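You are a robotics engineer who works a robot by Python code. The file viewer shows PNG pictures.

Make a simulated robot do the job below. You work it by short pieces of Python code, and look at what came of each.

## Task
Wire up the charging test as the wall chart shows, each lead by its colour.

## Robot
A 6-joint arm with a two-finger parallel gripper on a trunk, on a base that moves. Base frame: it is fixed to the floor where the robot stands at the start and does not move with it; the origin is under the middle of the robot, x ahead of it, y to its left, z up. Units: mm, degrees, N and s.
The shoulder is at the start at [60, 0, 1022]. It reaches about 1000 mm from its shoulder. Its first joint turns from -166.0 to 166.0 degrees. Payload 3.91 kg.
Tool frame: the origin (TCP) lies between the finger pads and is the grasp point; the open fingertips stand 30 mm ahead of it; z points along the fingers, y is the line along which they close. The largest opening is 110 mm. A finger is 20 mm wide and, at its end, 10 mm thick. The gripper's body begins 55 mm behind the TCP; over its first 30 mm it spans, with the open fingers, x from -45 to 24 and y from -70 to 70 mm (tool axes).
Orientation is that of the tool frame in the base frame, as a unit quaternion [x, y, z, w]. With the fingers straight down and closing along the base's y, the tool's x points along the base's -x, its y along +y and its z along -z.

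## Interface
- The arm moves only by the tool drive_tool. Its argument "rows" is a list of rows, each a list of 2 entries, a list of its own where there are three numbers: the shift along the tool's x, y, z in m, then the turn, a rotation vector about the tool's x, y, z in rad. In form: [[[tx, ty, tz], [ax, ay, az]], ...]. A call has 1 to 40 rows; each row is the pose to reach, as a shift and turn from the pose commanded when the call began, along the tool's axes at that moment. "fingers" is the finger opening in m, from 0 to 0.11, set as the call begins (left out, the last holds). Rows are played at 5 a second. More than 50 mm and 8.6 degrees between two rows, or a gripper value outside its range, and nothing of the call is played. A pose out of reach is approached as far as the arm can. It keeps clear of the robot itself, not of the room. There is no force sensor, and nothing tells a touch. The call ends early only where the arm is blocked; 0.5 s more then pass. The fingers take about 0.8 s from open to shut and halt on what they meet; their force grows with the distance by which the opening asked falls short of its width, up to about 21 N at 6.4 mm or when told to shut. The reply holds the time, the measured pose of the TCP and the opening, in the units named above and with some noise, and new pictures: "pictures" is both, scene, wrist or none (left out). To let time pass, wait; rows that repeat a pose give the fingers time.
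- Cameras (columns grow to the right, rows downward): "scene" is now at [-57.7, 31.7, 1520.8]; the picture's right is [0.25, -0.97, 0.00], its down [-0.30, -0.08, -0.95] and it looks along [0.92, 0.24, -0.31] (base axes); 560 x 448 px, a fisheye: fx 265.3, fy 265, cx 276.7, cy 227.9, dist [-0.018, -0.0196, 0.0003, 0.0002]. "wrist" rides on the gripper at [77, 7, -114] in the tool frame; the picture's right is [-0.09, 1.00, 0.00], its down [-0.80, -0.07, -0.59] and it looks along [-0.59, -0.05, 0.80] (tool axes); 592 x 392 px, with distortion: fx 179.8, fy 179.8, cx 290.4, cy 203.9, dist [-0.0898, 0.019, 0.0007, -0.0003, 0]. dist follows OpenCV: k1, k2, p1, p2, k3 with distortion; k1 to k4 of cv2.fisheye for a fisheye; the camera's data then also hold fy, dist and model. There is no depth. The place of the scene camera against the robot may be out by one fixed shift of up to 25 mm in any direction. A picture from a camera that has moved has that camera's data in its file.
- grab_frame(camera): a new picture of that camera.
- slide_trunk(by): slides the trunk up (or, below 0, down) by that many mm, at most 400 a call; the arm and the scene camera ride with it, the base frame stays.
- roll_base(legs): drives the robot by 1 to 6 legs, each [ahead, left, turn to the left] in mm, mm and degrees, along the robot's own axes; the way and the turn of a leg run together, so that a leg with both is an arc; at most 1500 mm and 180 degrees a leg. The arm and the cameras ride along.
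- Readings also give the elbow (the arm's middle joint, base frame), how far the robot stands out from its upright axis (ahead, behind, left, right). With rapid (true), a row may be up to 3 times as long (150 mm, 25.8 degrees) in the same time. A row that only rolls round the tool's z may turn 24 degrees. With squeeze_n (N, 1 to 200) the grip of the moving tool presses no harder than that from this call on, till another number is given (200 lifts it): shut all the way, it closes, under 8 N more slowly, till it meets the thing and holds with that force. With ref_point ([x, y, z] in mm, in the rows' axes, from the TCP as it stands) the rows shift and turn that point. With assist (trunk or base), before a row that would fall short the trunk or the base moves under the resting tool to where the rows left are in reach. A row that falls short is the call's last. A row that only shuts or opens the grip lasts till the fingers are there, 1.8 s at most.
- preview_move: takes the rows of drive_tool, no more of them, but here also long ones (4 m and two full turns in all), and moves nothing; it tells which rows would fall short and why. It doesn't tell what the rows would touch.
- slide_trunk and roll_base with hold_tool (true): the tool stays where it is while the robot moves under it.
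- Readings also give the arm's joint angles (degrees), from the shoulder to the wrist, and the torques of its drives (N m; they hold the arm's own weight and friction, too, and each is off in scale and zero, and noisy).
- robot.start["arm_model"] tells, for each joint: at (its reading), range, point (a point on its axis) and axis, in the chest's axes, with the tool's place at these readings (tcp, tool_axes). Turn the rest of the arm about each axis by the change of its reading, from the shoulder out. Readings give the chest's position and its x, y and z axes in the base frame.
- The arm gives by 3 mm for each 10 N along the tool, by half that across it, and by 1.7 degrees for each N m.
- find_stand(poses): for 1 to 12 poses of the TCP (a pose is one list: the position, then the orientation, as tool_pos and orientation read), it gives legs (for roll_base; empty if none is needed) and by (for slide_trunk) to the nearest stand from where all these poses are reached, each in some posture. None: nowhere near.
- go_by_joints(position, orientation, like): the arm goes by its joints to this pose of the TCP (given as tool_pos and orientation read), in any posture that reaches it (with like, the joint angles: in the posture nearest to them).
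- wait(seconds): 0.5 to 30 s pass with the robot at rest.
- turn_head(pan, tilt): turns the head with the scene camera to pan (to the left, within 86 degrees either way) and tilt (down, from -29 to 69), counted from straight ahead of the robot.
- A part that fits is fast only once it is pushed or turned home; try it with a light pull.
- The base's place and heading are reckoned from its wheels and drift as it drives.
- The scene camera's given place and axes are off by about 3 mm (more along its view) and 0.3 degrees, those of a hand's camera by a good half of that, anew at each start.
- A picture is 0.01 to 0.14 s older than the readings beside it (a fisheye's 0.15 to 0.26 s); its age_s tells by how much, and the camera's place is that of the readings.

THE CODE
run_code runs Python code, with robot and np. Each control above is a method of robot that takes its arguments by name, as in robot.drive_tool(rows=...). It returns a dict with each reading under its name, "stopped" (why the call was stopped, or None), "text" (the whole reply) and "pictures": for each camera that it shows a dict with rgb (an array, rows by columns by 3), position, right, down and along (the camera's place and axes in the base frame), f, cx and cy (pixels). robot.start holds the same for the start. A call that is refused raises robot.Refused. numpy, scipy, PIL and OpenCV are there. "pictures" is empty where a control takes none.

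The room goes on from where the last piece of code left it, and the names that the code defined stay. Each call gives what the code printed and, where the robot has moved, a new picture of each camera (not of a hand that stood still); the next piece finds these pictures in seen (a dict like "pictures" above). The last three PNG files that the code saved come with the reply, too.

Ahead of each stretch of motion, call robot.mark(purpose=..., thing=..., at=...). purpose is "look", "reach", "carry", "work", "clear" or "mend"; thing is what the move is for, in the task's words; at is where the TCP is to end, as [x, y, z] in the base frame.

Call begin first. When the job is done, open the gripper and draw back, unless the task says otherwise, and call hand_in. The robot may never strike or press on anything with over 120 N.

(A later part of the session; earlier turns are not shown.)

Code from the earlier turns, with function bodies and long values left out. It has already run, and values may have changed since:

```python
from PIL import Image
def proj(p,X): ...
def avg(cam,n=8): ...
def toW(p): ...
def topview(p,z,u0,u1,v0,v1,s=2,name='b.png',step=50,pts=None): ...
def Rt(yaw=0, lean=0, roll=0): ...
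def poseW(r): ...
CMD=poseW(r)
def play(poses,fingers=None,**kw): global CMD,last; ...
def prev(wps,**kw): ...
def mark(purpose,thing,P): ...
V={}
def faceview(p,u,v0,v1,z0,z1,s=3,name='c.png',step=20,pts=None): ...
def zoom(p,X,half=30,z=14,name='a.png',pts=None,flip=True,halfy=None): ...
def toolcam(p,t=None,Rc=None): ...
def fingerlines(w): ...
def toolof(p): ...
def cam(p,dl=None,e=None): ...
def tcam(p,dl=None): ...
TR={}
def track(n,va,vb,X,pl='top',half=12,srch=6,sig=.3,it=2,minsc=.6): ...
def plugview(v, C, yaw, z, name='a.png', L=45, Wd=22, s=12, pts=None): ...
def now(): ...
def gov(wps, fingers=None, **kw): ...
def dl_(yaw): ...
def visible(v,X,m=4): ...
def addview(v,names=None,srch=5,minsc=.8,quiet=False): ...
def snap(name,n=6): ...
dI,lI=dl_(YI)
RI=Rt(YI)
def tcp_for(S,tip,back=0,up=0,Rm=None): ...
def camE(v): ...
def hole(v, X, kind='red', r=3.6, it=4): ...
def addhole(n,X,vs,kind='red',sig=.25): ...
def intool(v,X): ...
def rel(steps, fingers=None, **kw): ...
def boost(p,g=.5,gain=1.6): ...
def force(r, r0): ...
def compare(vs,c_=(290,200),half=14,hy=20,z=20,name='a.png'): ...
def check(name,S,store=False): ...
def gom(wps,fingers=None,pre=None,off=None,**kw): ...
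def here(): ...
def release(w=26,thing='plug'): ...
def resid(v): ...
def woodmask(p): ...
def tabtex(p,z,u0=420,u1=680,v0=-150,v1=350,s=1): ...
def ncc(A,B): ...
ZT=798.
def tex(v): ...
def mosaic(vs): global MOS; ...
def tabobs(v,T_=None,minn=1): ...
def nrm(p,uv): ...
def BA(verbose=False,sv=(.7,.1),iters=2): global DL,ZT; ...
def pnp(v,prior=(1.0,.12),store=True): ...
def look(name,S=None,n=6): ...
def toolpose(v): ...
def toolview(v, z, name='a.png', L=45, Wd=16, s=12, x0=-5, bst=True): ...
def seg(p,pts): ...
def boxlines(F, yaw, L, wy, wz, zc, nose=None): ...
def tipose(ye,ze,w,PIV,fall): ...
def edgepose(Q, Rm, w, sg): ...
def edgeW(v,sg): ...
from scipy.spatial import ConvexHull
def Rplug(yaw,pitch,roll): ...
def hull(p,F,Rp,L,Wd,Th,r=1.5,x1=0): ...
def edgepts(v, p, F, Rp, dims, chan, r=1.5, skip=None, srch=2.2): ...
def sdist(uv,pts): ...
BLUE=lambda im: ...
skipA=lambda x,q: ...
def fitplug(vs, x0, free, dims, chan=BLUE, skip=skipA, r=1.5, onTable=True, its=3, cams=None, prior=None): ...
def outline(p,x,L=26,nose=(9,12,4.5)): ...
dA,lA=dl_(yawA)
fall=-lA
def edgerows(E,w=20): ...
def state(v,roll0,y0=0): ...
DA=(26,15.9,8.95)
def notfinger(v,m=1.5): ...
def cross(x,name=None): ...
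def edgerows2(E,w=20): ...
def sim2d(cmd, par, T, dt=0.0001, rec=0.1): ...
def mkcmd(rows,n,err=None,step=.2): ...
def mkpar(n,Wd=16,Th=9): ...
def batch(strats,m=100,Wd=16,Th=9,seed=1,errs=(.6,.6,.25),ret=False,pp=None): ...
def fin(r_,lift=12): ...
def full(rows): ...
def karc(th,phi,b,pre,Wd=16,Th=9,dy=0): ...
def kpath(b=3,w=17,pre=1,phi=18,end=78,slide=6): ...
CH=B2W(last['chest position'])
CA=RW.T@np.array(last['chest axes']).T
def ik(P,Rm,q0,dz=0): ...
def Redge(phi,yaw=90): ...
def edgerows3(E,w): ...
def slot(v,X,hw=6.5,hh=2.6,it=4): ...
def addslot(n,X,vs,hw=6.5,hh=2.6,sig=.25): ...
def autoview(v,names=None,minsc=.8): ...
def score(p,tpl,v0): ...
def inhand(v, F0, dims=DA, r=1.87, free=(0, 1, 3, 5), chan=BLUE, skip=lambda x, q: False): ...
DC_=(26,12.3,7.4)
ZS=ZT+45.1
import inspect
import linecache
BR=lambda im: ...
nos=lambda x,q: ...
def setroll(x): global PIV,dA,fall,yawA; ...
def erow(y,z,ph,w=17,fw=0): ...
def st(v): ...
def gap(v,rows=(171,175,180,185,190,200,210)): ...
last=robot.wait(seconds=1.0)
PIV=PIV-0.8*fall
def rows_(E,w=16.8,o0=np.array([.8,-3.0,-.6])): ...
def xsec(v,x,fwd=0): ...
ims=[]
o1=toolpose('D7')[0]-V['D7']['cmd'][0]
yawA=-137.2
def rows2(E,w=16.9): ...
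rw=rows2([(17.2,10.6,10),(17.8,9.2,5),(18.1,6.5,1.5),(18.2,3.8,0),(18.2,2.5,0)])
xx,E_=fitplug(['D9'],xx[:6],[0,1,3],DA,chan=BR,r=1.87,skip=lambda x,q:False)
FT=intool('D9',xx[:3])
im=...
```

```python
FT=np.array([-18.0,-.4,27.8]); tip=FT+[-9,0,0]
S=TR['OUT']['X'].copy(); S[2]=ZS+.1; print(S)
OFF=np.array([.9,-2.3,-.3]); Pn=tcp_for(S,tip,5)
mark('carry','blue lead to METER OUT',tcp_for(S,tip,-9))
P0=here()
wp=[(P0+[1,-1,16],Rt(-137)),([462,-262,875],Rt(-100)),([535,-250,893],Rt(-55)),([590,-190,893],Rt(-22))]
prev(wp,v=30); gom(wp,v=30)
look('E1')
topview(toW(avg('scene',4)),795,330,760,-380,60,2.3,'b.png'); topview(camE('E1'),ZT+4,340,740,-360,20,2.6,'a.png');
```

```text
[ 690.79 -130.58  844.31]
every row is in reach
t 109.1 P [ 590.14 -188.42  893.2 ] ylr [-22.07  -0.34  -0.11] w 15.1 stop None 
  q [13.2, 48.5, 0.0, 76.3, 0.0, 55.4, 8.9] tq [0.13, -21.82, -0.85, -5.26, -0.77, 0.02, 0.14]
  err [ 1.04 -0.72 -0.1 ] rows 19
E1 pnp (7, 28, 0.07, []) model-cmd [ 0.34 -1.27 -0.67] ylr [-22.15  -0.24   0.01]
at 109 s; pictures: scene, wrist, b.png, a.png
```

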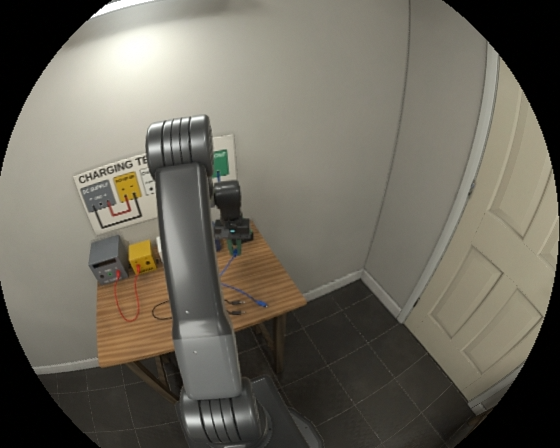

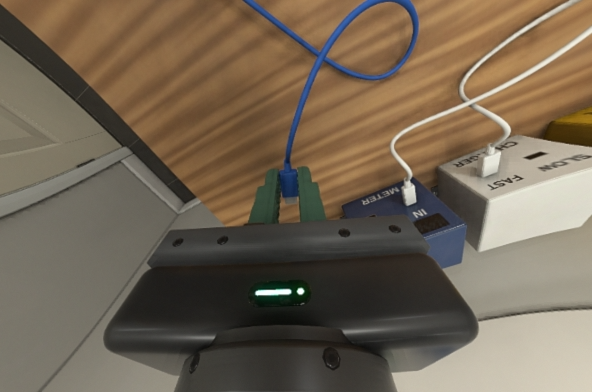

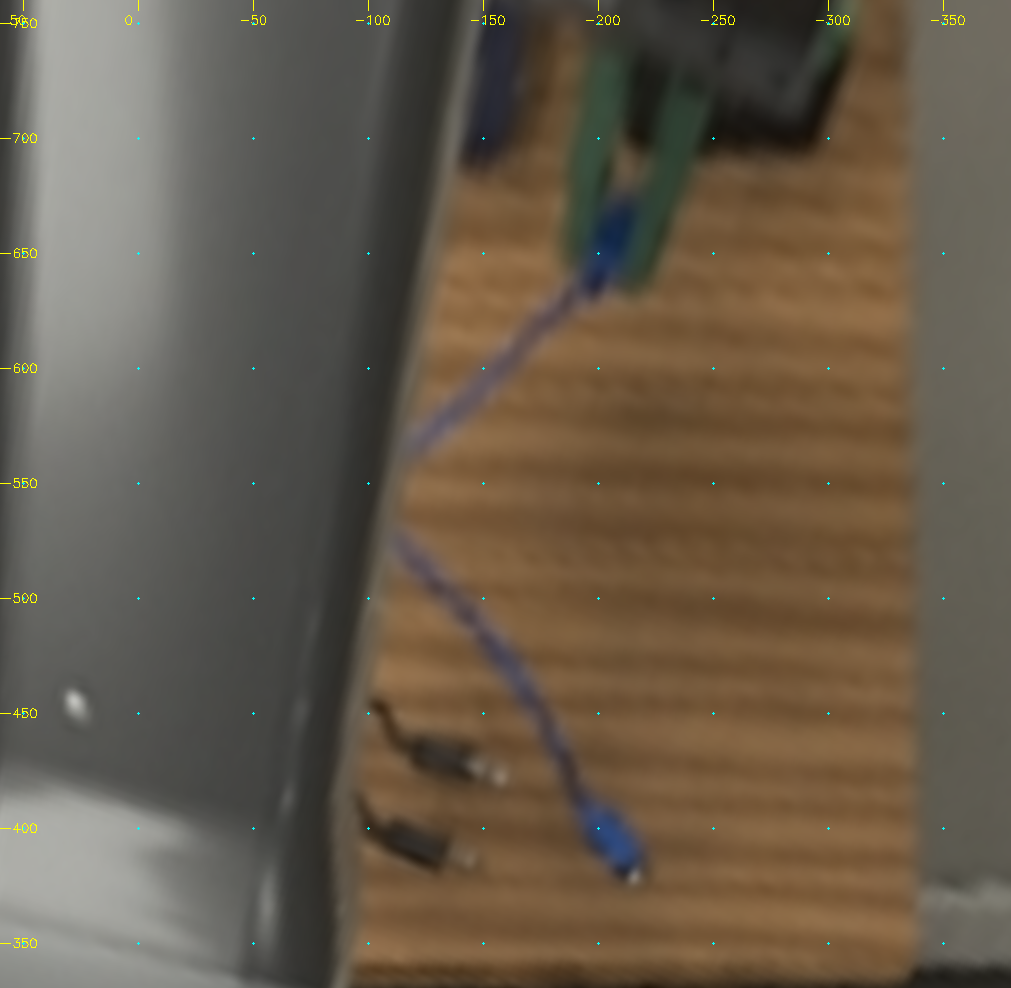

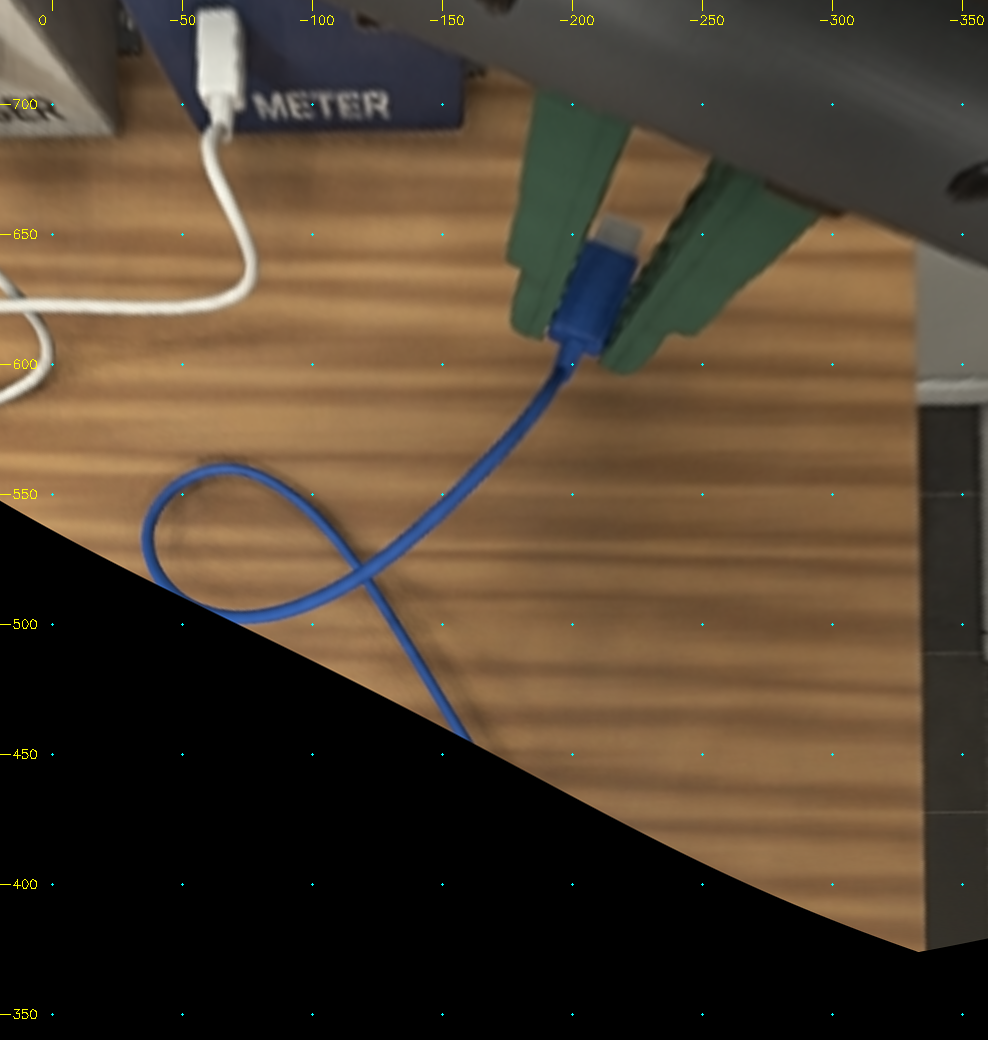

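```python
OFF=np.array([.5,-1.5,-.3])
wp=[(Pn-24*dI+[0,0,4],RI),(Pn,RI)]
gom(wp,v=30); R_free=last
look('E2',S); xh=inhand('E2',FT,chan=BR); print(resid('E2'))
zoom(boost(cam('E2')),(290,195),30,14,'a.png',halfy=32,pts=[proj(camE('E2'),S),proj(tcam('E2'),tip),proj(tcam('E2'),tip+[-5,0,0])]+outline(tcam('E2'),xh));
print('A4 ref',intool('A4',TR['FAST']['X']),intool('A5',TR['FAST']['X']),intool('A7',TR['FAST']['X']),intool('A9',TR['FAST']['X'])); inhand('A4',[-16,-.3,27.5]);
```

```text
t 111.4 P [ 659.05 -131.08  871.8 ] ylr [ 0.77 -0.34  0.07] w 15.1 stop None 
  q [6.6, 55.4, 0.0, 65.9, 0.1, 59.0, -7.3] tq [0.43, -24.46, -0.91, -6.08, -0.71, 0.13, 0.06]
  err [ 0.76 -1.91 -0.61] rows 7
E2 pnp (7, 41, 0.1, []) model-cmd [ 0.43 -2.98 -0.26] ylr [ 0.73 -0.29  0.14] ('socket in tool', array([-32.19,   1.01,  27.69]))
fit [-18.25  -0.98  27.8  181.53   0.    -5.82  15.9    8.95   1.87] sd [0.13 0.21 0.7  2.78] rms 0.42 n 64
{'boostm': [-0.2, 0.1], 'TER': [-0.2, -0.0], 'minus': [0.2, -0.0], 'tSLOW': [0.2, 0.1], 'SLOW': [0.0, 0.0], 'tFAST': [-0.1, 0.0], 'tIN': [0.0, 0.1]}
A4 ref [-30.28  -0.82  27.54] [-23.21  -1.09  28.09] [-16.27  -0.17  28.17] [-16.22  -0.2   28.25]
fit [-16.23  -0.31  27.5  180.15   0.    -0.11  15.9    8.95   1.87] sd [0.07 0.26 0.76 2.16] rms 0.35 n 83
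at 111 s; pictures: scene, wrist, a.png
```

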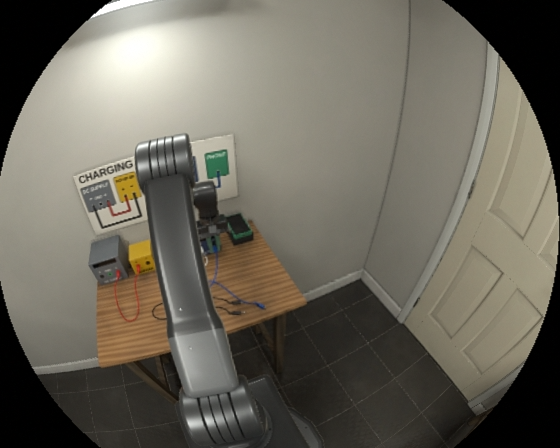

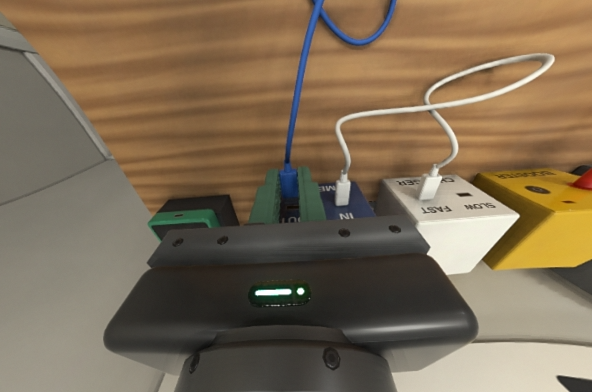

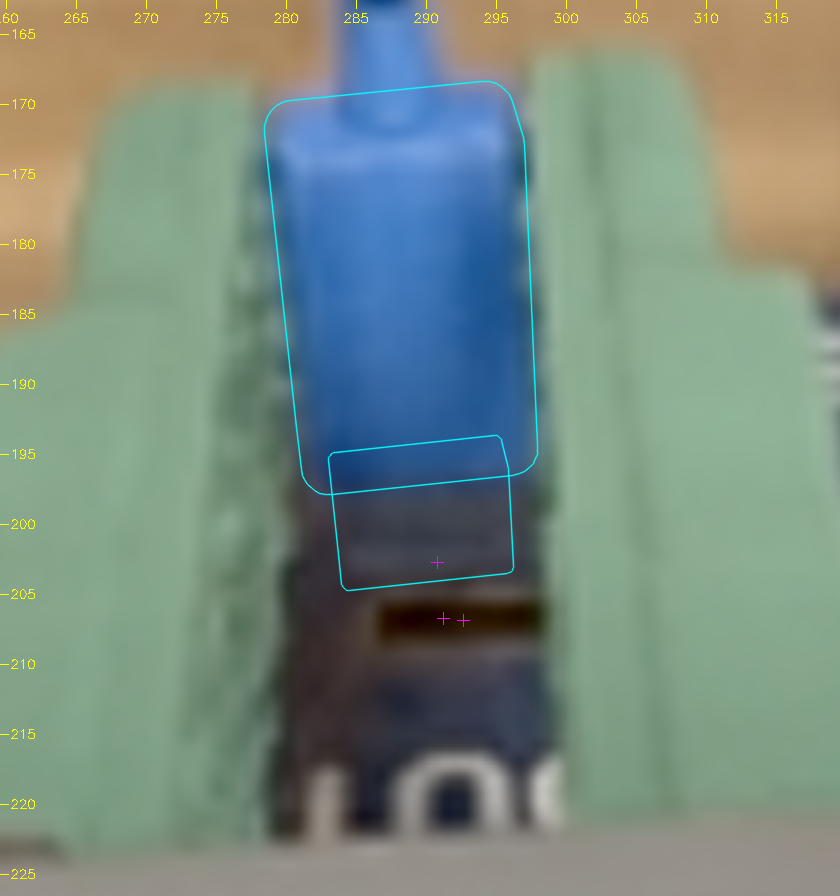

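```python
TR['OUT']['dead']=True
mark('work','blue plug into METER OUT',tcp_for(S,tip,-9))
rel([(2,1.3,.2),(4.5,1.4,.2),(7.0,1.4,.2)])
look('E3',S); print(force(last,R_free)); compare(['E2','E3'],(290,195),18,28,16)
```

```text
t 112.4 P [ 665.6  -129.34  871.2 ] ylr [ 0.77 -0.47 -0.02] w 15.1 stop None 
  q [6.3, 56.1, 0.0, 64.4, 0.0, 59.8, -7.0] tq [-0.63, -24.02, -0.9, -6.45, -0.79, -0.23, 0.14]
  err [ 0.33 -1.67 -1.41] rows 3
  cam-tool [ 0.26 -1.26  0.33] [ 0.74 -0.48  0.1 ]
E3 pnp (7, 36, 0.08, []) model-cmd [ 0.01 -2.08 -0.71] ylr [ 0.68 -0.49  0.13] ('socket in tool', array([-25.74,  -1.21,  27.35]))
[-1.69 -0.5   0.48]
at 112 s; pictures: scene, wrist, a.png
```

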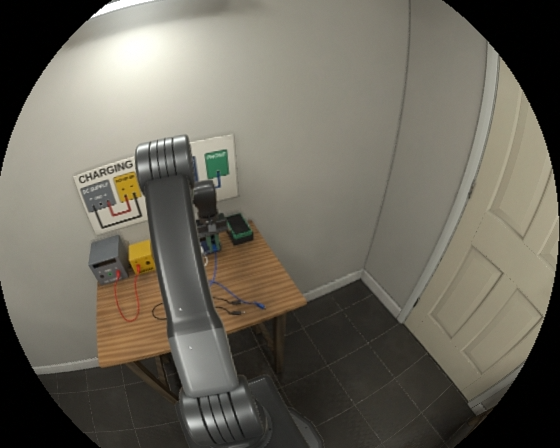

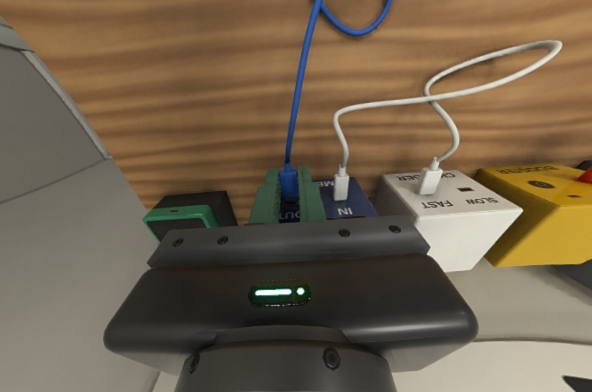

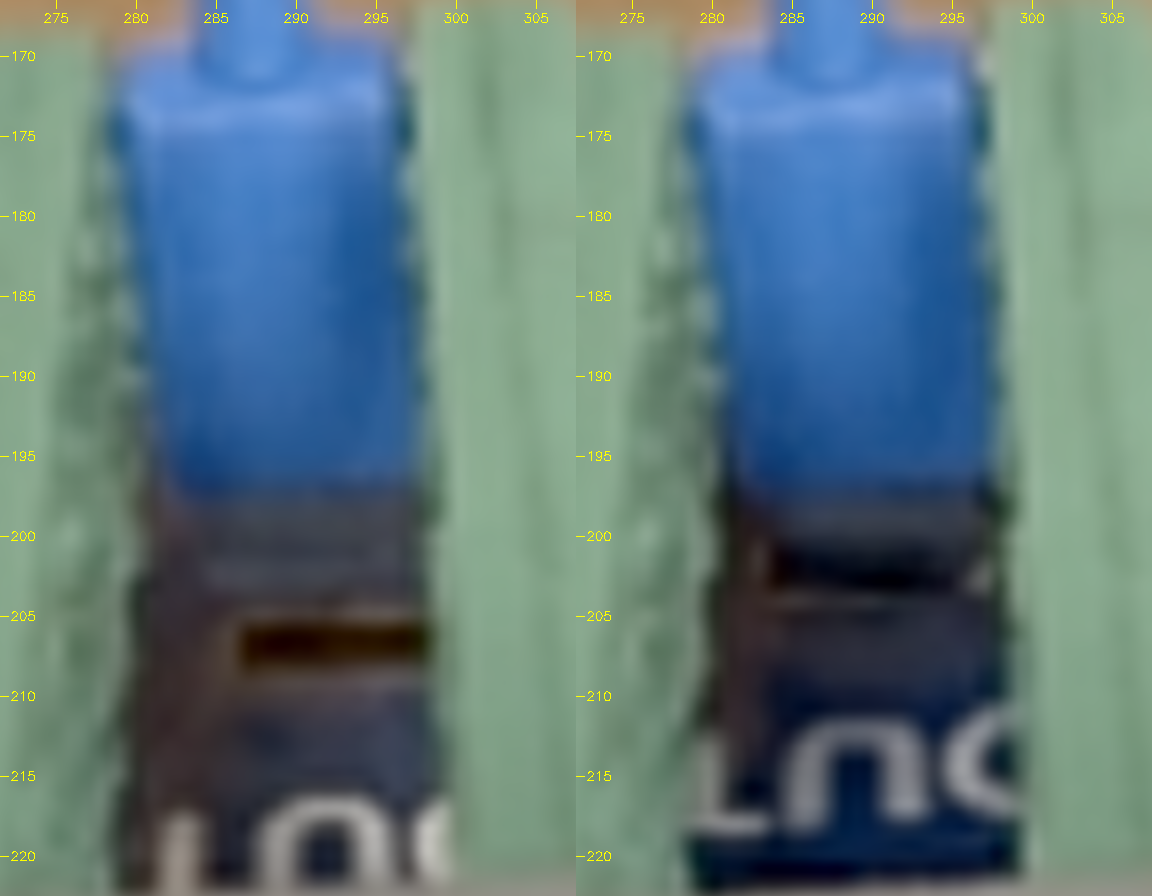

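```python
rel([(1.8,-.6,.5),(4.2,-.6,.5),(6.5,-.6,.5)])
look('E4',S); print(force(last,R_free)); compare(['E3','E4'],(290,195),18,28,16)
```

```text
t 113.3 P [ 669.18 -130.37  871.8 ] ylr [ 0.88 -0.92  0.07] w 15.1 stop None 
  q [6.4, 56.9, 0.0, 62.9, 0.1, 61.2, -7.2] tq [-0.16, -25.99, -0.84, -10.39, -1.08, -1.99, 0.08]
  err [-2.6  -2.21 -1.31] rows 3
  cam-tool [-3.39 -3.06 -0.78] [ 0.72 -1.01  0.25]
E4 pnp (6, 34, 0.08, []) model-cmd [-2.79 -2.8  -1.08] ylr [ 0.78 -0.98  0.26] ('socket in tool', array([-22.21,  -0.13,  27.39]))
[-9.13  1.19 -0.23]
at 113 s; pictures: scene, wrist, a.png
```

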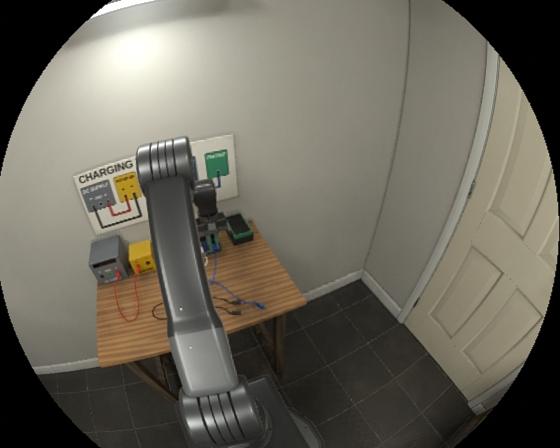

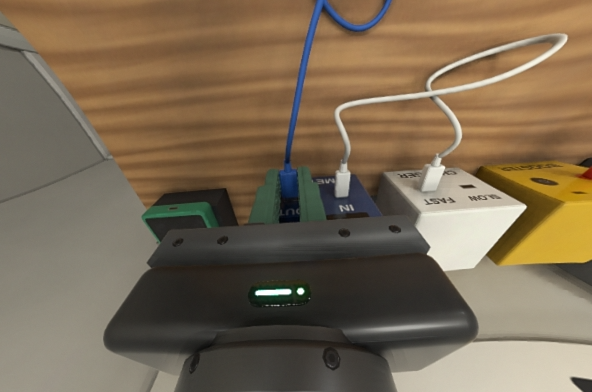

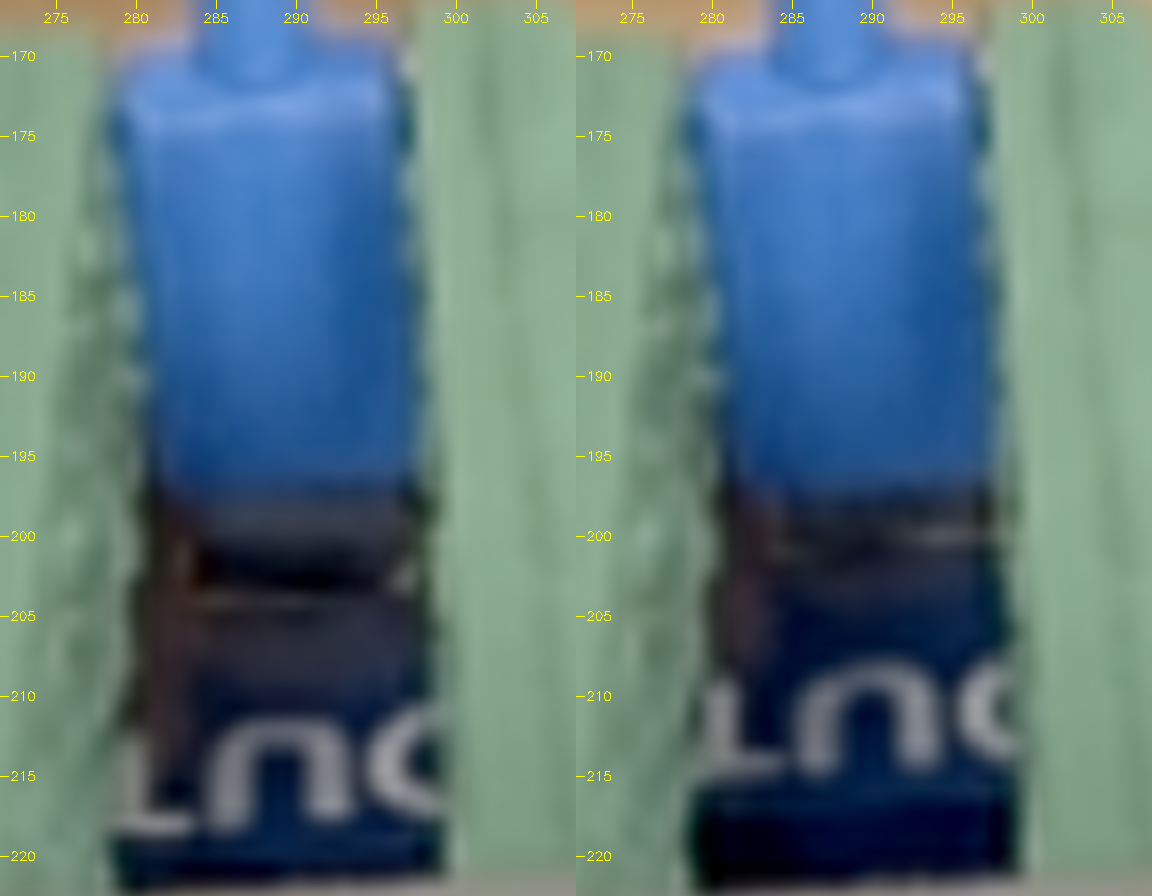

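```python
rel([(2.5,.2,.2),(5.4,.2,.2)])
look('E5',S); print(force(last,R_free)); compare(['E4','E5'],(290,195),18,28,16)
```

```text
t 114.0 P [ 675.13 -129.57  871.1 ] ylr [ 0.88 -1.12  0.23] w 15.1 stop None 
  q [6.3, 57.4, 0.0, 61.7, 0.0, 62.0, -7.0] tq [-2.11, -26.72, -0.99, -11.39, -0.96, -2.28, 0.17]
  err [-2.05 -1.69 -2.21] rows 2
  cam-tool [-2.14 -2.61 -0.6 ] [ 0.73 -1.1   0.18]
E5 pnp (7, 33, 0.09, []) model-cmd [-3.19 -2.67 -1.03] ylr [ 0.72 -1.21  0.19] ('socket in tool', array([-17.61,  -0.34,  27.48]))
[-10.6   -0.82  -1.97]
at 114 s; pictures: scene, wrist, a.png
```

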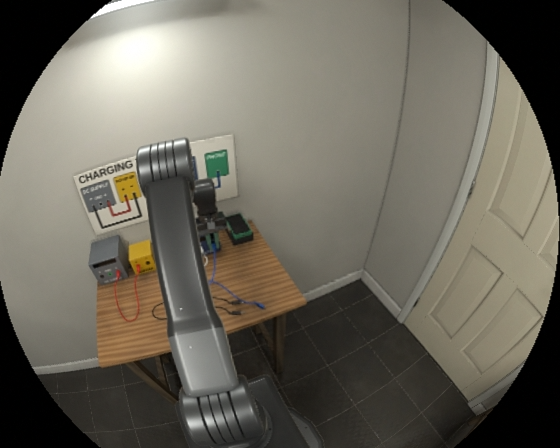

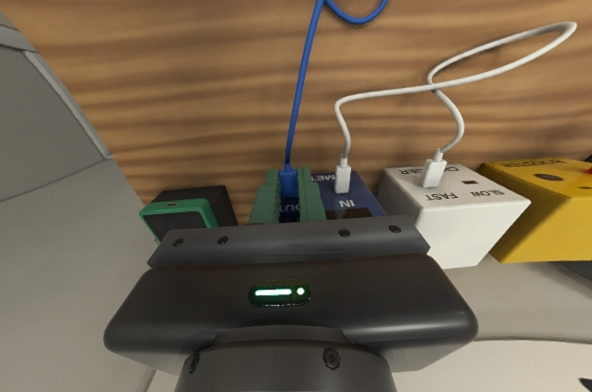

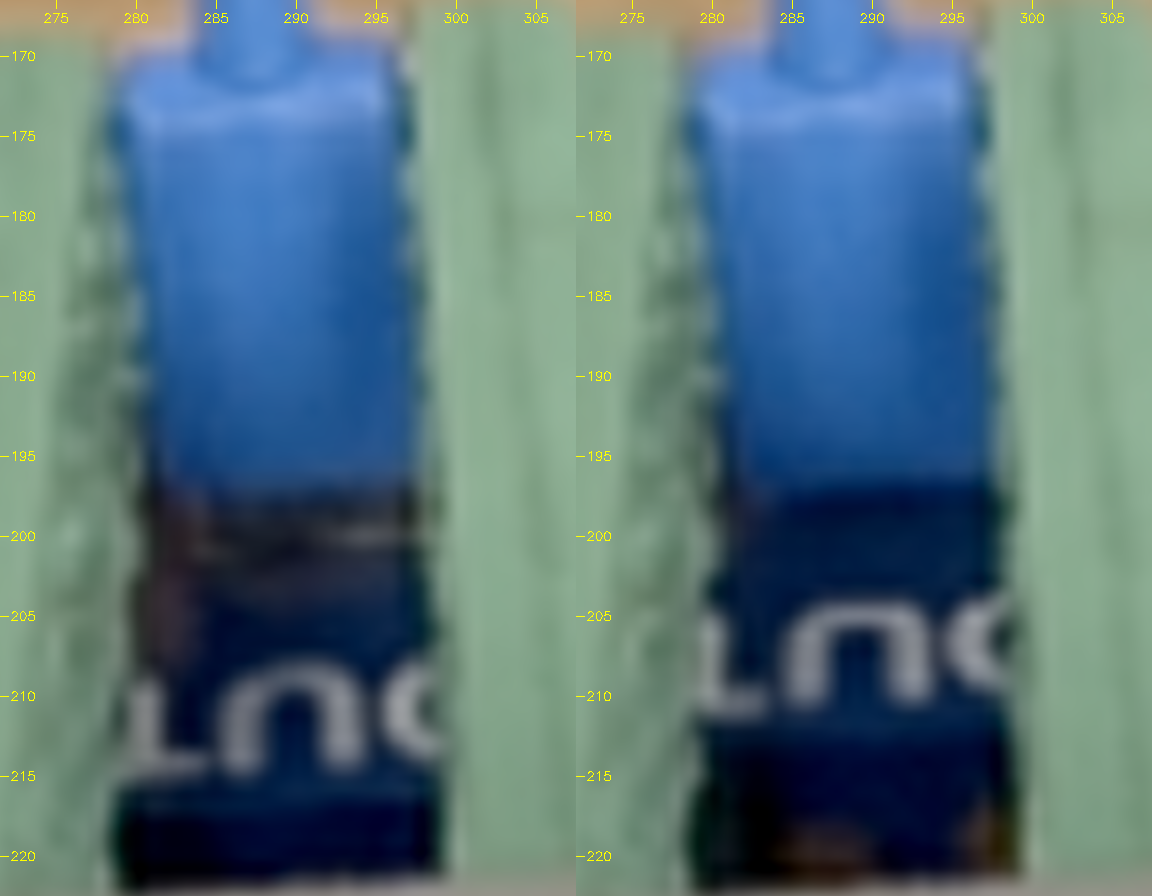

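```python
rel([(1.3,0,0)]); look('E6',S); print(force(last,R_free))
rel([(-3.5,0,0),(-6,0,0)]); look('E7',S); print(force(last,R_free))
compare(['E5','E6','E7'],(290,195),14,28,12)
topview(toW(avg('scene',10)),797,330,620,-330,-40,3.4,'b.png')
ims=[faceview(camE(v),693.4,-310,-190,795,870,8,'c.png') for v in ('C8','E2')]
Image.fromarray(np.vstack(ims)).save('c.png')
```

```text
t 114.3 P [ 675.22 -129.61  871.2 ] ylr [ 0.77 -1.26  0.14] w 15.1 stop None 
  q [6.3, 57.5, 0.0, 61.5, 0.0, 62.3, -7.0] tq [-0.93, -27.09, -0.8, -12.78, -0.95, -3.19, 0.12]
  err [-3.25 -1.75 -2.11] rows 1
  cam-tool [-4.1  -3.13 -1.08] [ 0.84 -1.32  0.14]
E6 pnp (7, 34, 0.09, []) model-cmd [-4.55 -2.61 -1.2 ] ylr [ 0.7  -1.33  0.19] ('socket in tool', array([-17.55,  -0.33,  27.4 ]))
[-14.39   0.73  -0.21]
t 115.0 P [ 674.77 -129.64  870.9 ] ylr [ 0.88 -0.45  0.09] w 15.1 stop None 
  q [6.3, 56.9, 0.0, 62.6, 0.1, 60.8, -7.1] tq [1.36, -25.45, -0.76, -6.52, -1.04, -0.21, 0.11]
  err [ 2.3  -1.69 -2.41] rows 2
  cam-tool [ 1.15 -2.14 -1.79] [ 0.81 -0.5   0.1 ]
E7 pnp (6, 34, 0.11, []) model-cmd [ 1.   -2.66 -1.4 ] ylr [ 0.76 -0.52  0.14] ('socket in tool', array([-17.6 ,  -0.27,  27.41]))
[-1.12  1.63 -0.46]
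at 115 s; pictures: scene, wrist, a.png, b.png, c.png
```

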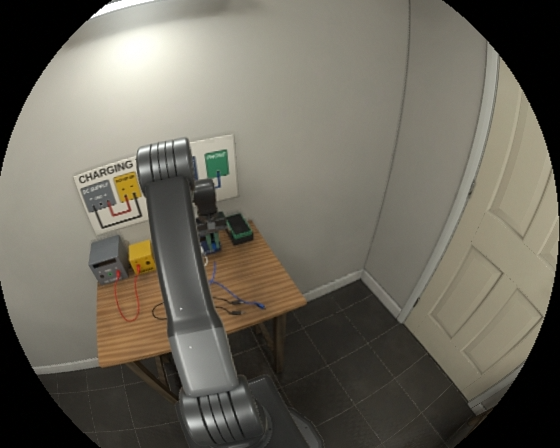

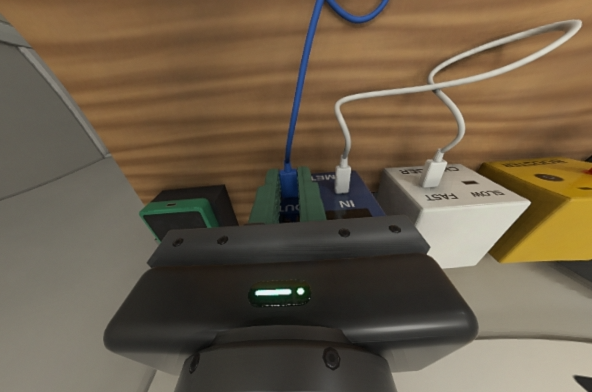

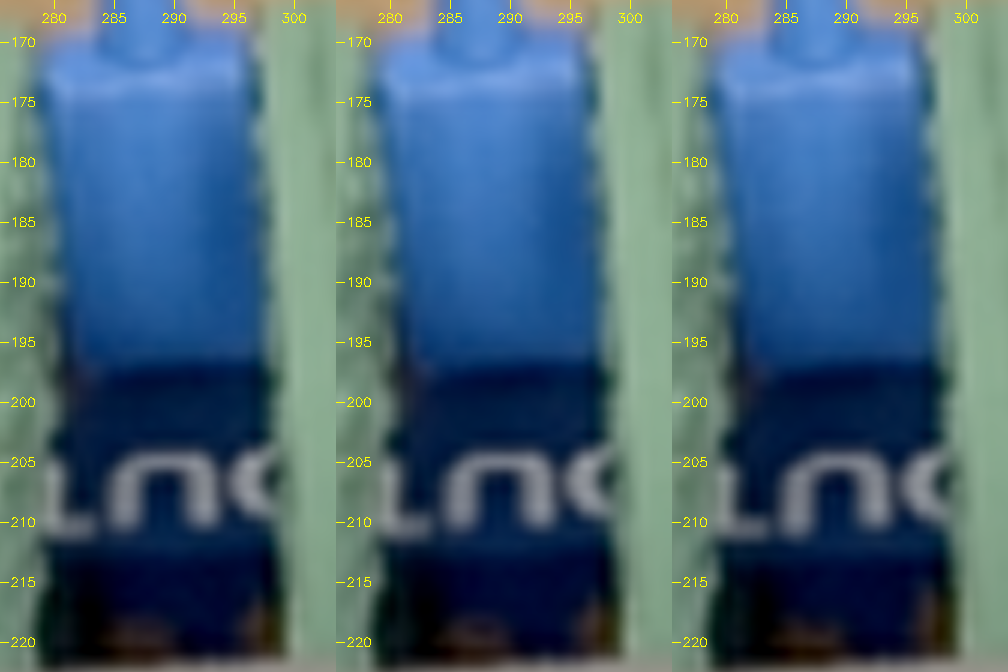

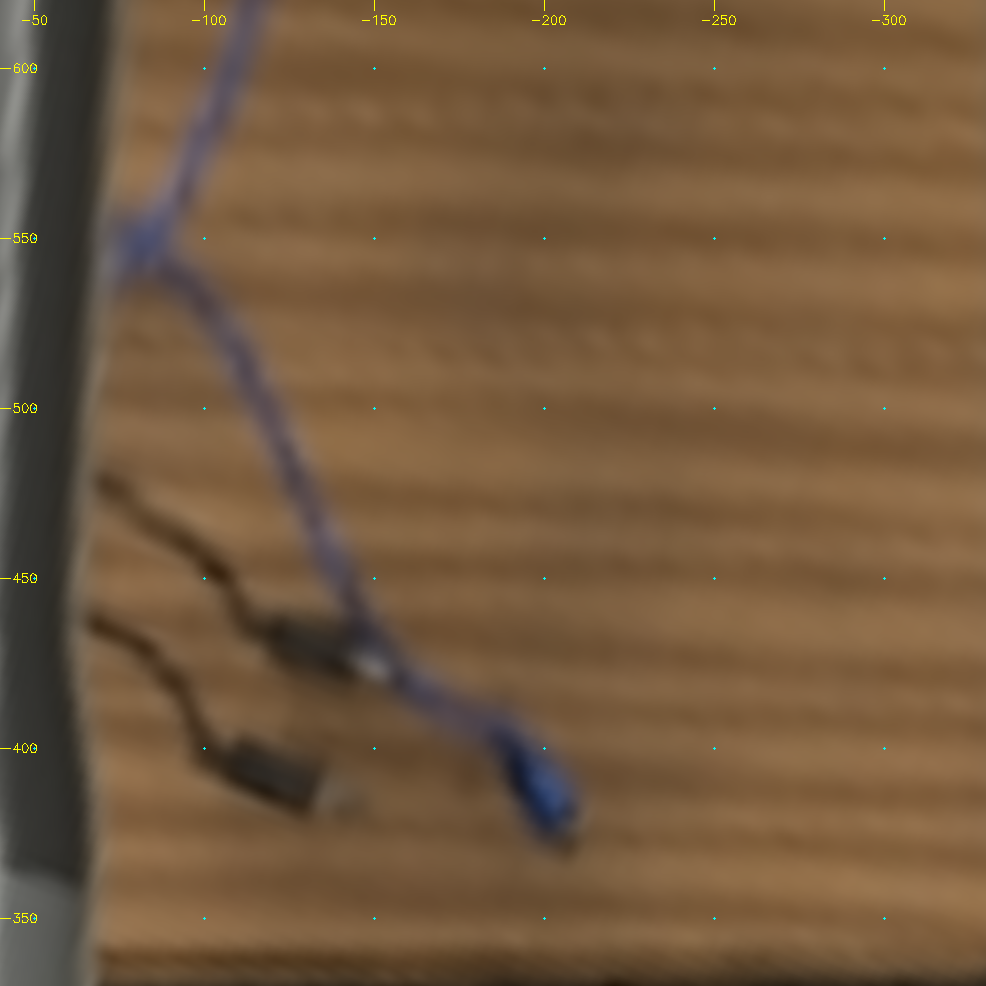

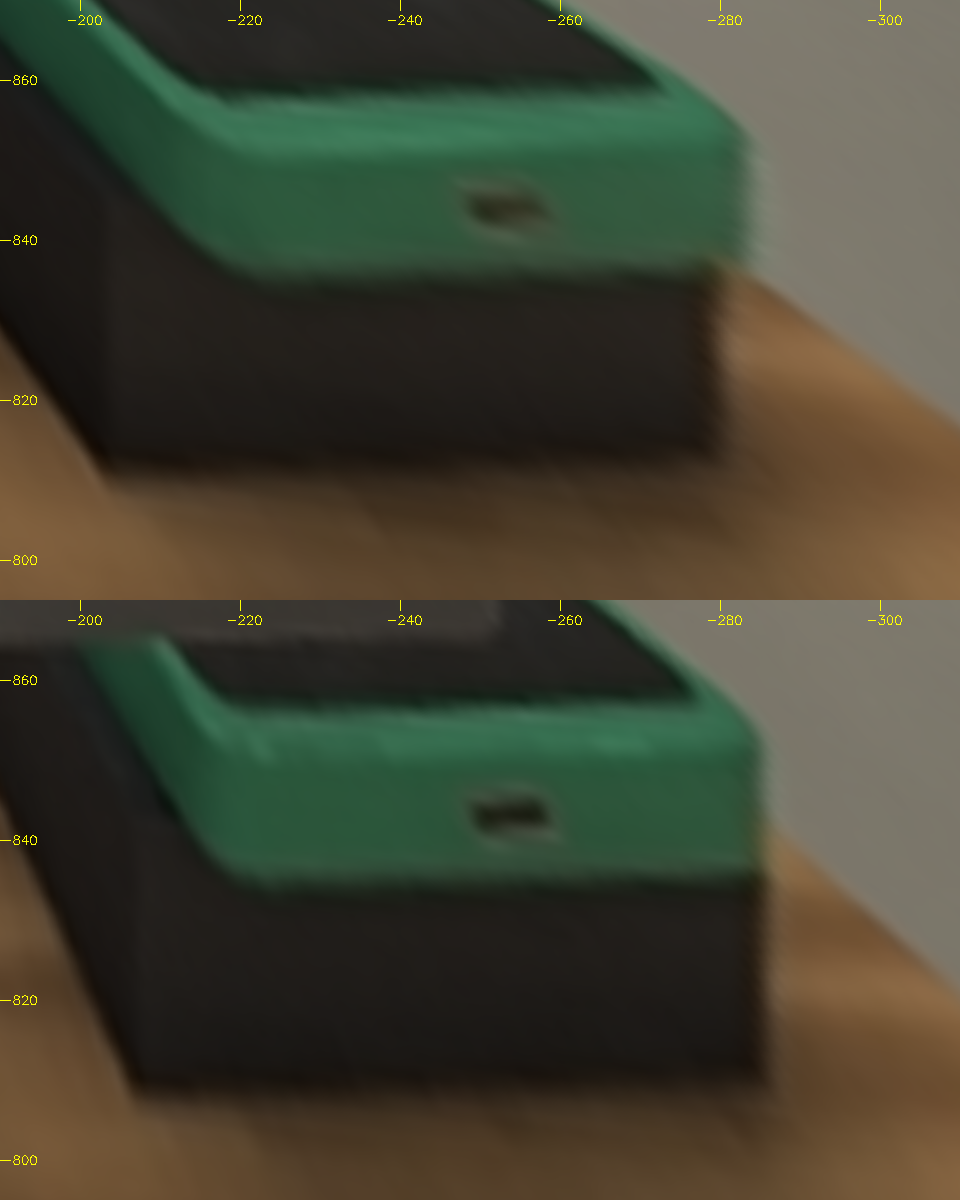

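```python
OFF=np.array([.7,-2.3,-.5])
P0=here()
mark('clear','blue USB-A plug in METER OUT',P0+[-2,0,52])
release(26)
Pm=np.array([520,-225,925.])
mark('reach','blue lead, USB-C plug',[392,-203,ZT+32.4])
r=gom([(P0+[-2,0,52],RI),(P0+[-35,-50,70],Rt(-15)),(Pm,Rt(-70))])
look('F0')
topview(camE('F0'),ZT+5,340,700,-340,20,2.8,'b.png')
topview(camE('F0'),ZT+5,350,470,-250,-130,8,'c.png',step=10);
```

```text
t 115.8 P [ 674.57 -129.88  871.1 ] ylr [ 0.88 -0.09  0.14] w 26.0 stop None 
  q [6.3, 56.8, 0.0, 62.8, 0.1, 60.4, -7.2] tq [0.04, -24.46, -0.77, -5.84, -0.81, 0.03, 0.14]
  err [ 2.09 -1.93 -2.21] rows 1
t 118.9 P [ 521.2  -225.54  924.4 ] ylr [-69.84  -0.3    0.12] w 26.0 stop None 
  q [19.3, 40.8, 0.0, 84.6, 0.4, 54.6, 50.5] tq [0.05, -19.57, -1.07, -5.48, -0.74, 0.14, 0.1]
  err [ 1.9  -2.84 -1.1 ] rows 14
F0 pnp (4, 24, 0.15, ['bk1']) model-cmd [ 2.32 -4.25  0.04] ylr [-69.87  -0.39   0.21]
at 119 s; pictures: scene, wrist, b.png, c.png
```

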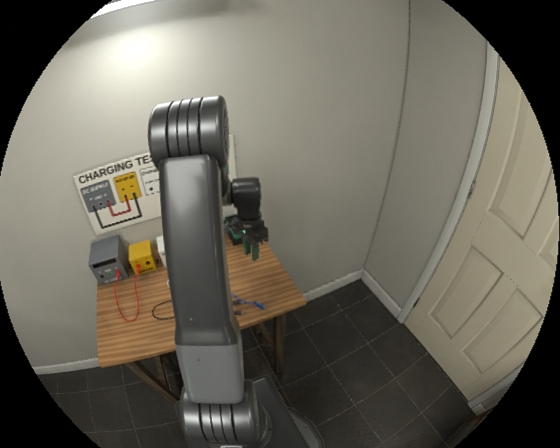

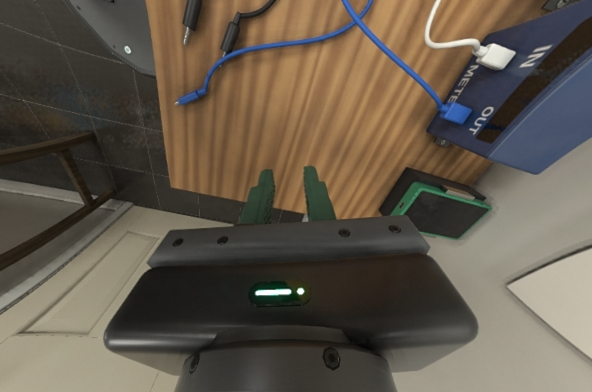

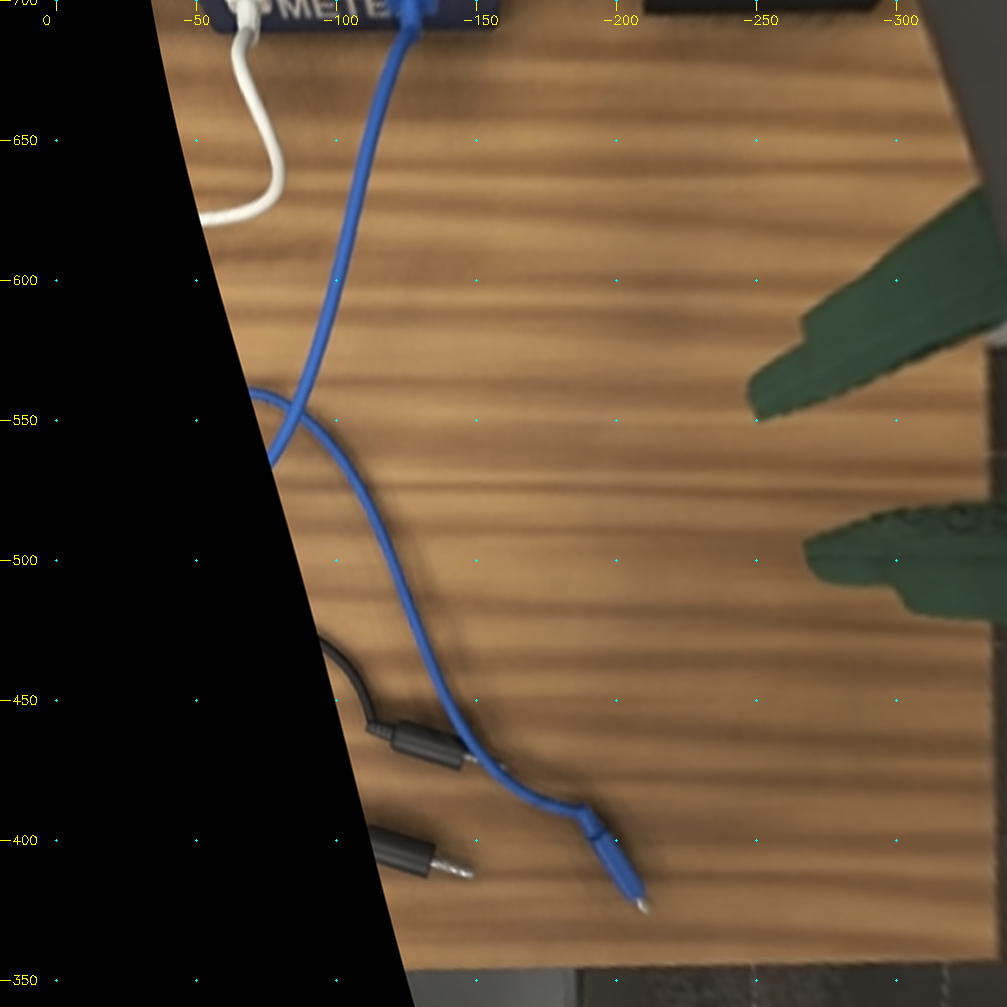

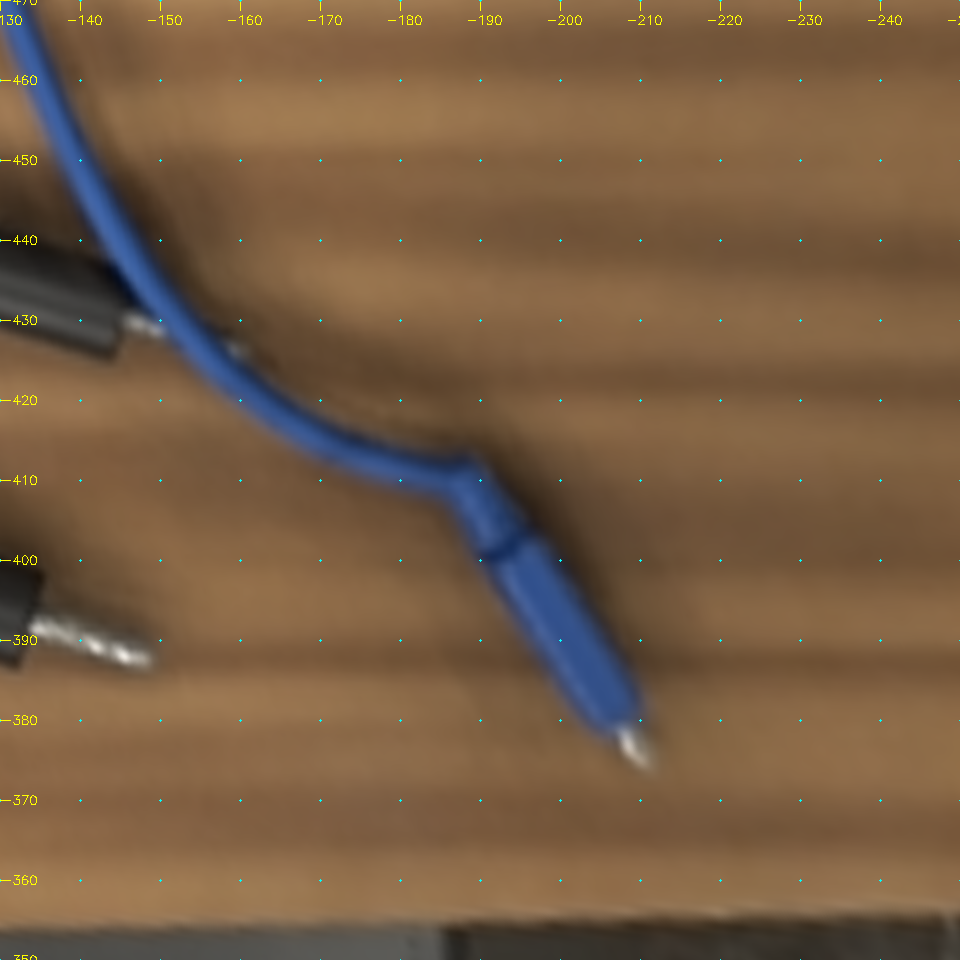

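```python
for ro in (75,90,105):
    xC,EC=fitplug(['F0'],[381,-205,805,-147,0,ro],[0,1,3,5],DC_,chan=BR,skip=nos,r=1.9)
def corners(W,T,r,th):
    a,b=W-2*r,T-2*r; t=np.radians(th); c0=np.array([-r+r*t,r]); ea=np.array([np.sin(t),np.cos(t)]); eb=np.array([-np.cos(t),np.sin(t)])
    return np.array([c0,c0+a*ea,c0+a*ea+b*eb,c0+b*eb])
def rollpath(W,T,r,sfin,ths,phf):
    out=[]
    for th in ths:
        ph=phf(th); t=np.array([np.cos(np.radians(ph)),np.sin(np.radians(ph))]); n=np.array([-t[1],t[0]]); C=corners(W,T,r,th); g=np.radians(th+ph)
        sn=sfin+r*(np.radians(90+phf(90))-g)
        if g>=0: E=C[2]+r*n-sn*t
        else: E=C[1]+r*n-(sn+T-2*r)*t
        out.append((th,*E,ph))
    return np.array(out)
phf=lambda th:np.interp(th,[0,16,24,32,40,48,56,64,72,80,86,90],[-16,-16,-13,-9,-5.5,-2,1.5,5,8,11,13,14])
ths=[0,8,16,24,32,40,48,56,64,72,80,86,90]
print(np.round(np.c_[rollpath(15.9,8.95,1.87,1.8,ths,phf),rollpath(12.3,7.4,1.9,1.5,ths,phf)[:,1:3]],1))
ang=np.radians(np.arange(0,360,3)); circ=np.c_[np.cos(ang),np.sin(ang)]
def wedge(W,T,r,z2,ph):
    t=np.array([np.cos(np.radians(ph)),np.sin(np.radians(ph))]); n=np.array([-t[1],t[0]]); best=[]
    for be in range(0,80,2):
        C=corners(W,T,r,90-be); P=(C[:,None]+r*circ[None]).reshape(-1,2); H=P[ConvexHull(P).vertices]
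        H=np.vstack([np.linspace(H[i],H[(i+1)%len(H)],12) for i in range(len(H))])
        for y in np.arange(25,0,-.03):
            Q=H-[y,z2]; m=Q@n>0
            if m.any() and (Q[m]@t).max()>=0: best.append((round(-(Q[m]@t).min()-W,2),be)); break
    return max(best)
for dz in (0.3,1,1.7,2.4):
    print(dz,'A',wedge(15.9,8.95,1.87,8.95+dz,14),'C',[wedge(12.3,7.4,1.9,7.4+dz,ph) for ph in (8,14,18,22)])
```

```text
fit [ 382.14 -205.97  805.42 -147.56    0.     81.1    12.3     7.4     1.9 ] sd [0.18 0.14 0.42 0.74] rms 0.1 n 48
fit [ 382.24 -206.31  805.25 -146.58    0.     88.03   12.3     7.4     1.9 ] sd [0.18 0.13 0.51 0.85] rms 0.18 n 48
fit [ 382.31 -206.27  805.25 -146.59    0.     88.19   12.3     7.4     1.9 ] sd [0.17 0.13 0.53 0.87] rms 0.18 n 48
[[  0.  -11.9  18.8 -16.  -10.1  14.7]
 [  8.   -9.7  18.6 -16.   -8.4  14.6]
 [ 16.   -7.5  18.2 -16.   -6.7  14.3]
 [ 24.   -5.2  18.  -13.   -5.   14. ]
 [ 32.   -2.9  17.5  -9.   -3.2  13.5]
 [ 40.   -0.6  16.8  -5.5  -1.5  13. ]
 [ 48.    1.6  15.9  -2.    0.2  12.3]
 [ 56.    3.8  14.8   1.5   1.9  11.5]
 [ 64.    5.8  13.5   5.    3.5  10.5]
 [ 72.    7.6  12.1   8.    4.9   9.5]
 [ 80.    9.3  10.5  11.    6.2   8.4]
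 [ 86.   10.4   9.3  13.    7.1   7.6]
 [ 90.   11.    8.5  14.    7.7   7. ]]
0.3 A (np.float64(1.06), 36) C [(np.float64(0.0), 36), (np.float64(0.69), 38), (np.float64(0.72), 42), (np.float64(0.72), 46)]
1 A (np.float64(1.02), 38) C [(np.float64(-1.07), 16), (np.float64(0.23), 42), (np.float64(0.66), 42), (np.float64(0.72), 44)]
1.7 A (np.float64(0.51), 40) C [(np.float64(-2.75), 50), (np.float64(-0.71), 20), (np.float64(0.02), 44), (np.float64(0.57), 48)]
2.4 A (np.float64(-0.49), 18) C [(np.float64(-3.73), 60), (np.float64(-2.75), 56), (np.float64(-0.94), 24), (np.float64(-0.25), 26)]
at 119 s; pictures: none, as the robot has not moved
```

```python
xC,EC=fitplug(['F0'],[382.2,-206.2,805,-147,0,90],[0,1,3],DC_,chan=BR,skip=nos,r=1.9)
def setroll(x,back=15):
    global yawA,fall,PIV,dA
    yawA=x[3]; dA=np.array([np.cos(np.radians(yawA)),np.sin(np.radians(yawA)),0]); fall=np.array([-dA[1],dA[0],0])
    PIV=np.array([x[0],x[1],ZT])-back*dA+fall*x[7]/2
setroll(xC,15.5)
def erow(y,z,ph,w=12.8,fw=0): 
    Rm=Rt(yawA,0,ph); return (edgepose(PIV+y*fall+fw*dA+[0,0,z],Rm,w,1),Rm)
def st(v):
    e=edgeW(v,1)-PIV; e1=edgeW(v,-1)-PIV; print('edge2 (y,z,fw)',np.array([e@fall,e[2],e@dA]),'edge1',np.array([e1@fall,e1[2]]),'tool-cmd',toolpose(v)[0]-V[v]['cmd'][0],'F',force(last,R_free))
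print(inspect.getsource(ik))
for ph in (-16,0,10,14,19):
    P_,R_=erow(0,10,ph); print(ph,P_,(P_+R_@[0,-6.4,30]-PIV)@fall,(P_+R_@[0,-6.4,30]-PIV)[2],np.round(ik(P_,R_),1) if True else '')
```

```text
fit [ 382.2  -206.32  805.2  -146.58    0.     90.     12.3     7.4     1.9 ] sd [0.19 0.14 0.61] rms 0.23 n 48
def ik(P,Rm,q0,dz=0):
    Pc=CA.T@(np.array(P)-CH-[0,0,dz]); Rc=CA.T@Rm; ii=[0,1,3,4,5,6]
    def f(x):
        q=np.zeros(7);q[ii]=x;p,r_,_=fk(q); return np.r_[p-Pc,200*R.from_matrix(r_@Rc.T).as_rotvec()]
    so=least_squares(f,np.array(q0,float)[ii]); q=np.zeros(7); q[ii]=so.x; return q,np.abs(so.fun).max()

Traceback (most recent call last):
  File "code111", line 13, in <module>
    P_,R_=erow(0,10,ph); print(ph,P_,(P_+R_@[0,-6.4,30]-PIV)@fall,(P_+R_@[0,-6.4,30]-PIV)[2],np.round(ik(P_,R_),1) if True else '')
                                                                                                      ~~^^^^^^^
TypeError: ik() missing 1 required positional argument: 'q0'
at 119 s; pictures: none, as the robot has not moved
```

```python
q0=[23,45,0,100,0,34,120]
print(CH,CA)
for ph in (-16,0,10,14,19):
    P_,R_=erow(0,10,ph)
    print(ph,P_,round((P_+R_@[0,-6.4,30]-PIV)@fall,1),round((P_+R_@[0,-6.4,30]-PIV)[2],1),[np.round(ik(P_,R_,q0,dz)[0],1) for dz in (0,-100)])
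print(np.round(ik(*poseW(last),last['joint angles'])[0],1),last['joint angles'])
```

```text
[   3.79    3.96 1022.6 ] [[ 1. -0.  0.]
 [ 0.  1.  0.]
 [-0. -0.  1.]]
-16 [ 398.5  -202.88  839.56] -12.0 13.4 [array([ 26.5,  45.3,   0. ,  97.4,  10.2,  51.6, 112.8]), array([ 26.5,  33.5,   0. ,  95.2,   8.8,  65.4, 115.5])]
0 [ 393.81 -195.78  839.05] -12.5 10.0 [array([ 21.5,  40.7,   0. , 109.3,   0. ,  29.9, 125.2]), array([ 21.5,  27.1,   0. , 106.3,   0. ,  46.5, 125.2])]
10 [ 390.99 -191.51  837.53] -12.3 7.8 [array([ 18.7,  39.9,   0. , 119.7, -26.6,  13.8, 153.5]), array([ 17.8,  24.4,   0. , 114.2, -11.3,  34. , 137.9])]
14 [ 389.91 -189.87  836.68] -12.1 7.0 [array([ 25.7,  40.2,   0. , 126.9, -83.3,   7.2, 203.5]), array([ 16.4,  23.8,   0. , 117.9, -18.9,  28.8, 146.2])]
19 [ 388.61 -187.9   835.42] -11.8 5.9 [array([  32.4,   40.5,    0. ,  127.9, -127.6,    9.7,  241.1]), array([ 15.5,  23.4,   0. , 123. , -34. ,  22.5, 161.6])]
[19.5 40.8  0.  84.7  0.4 54.4 50.2] [19.3, 40.8, 0.0, 84.6, 0.4, 54.6, 50.5]
at 119 s; pictures: none, as the robot has not moved
```

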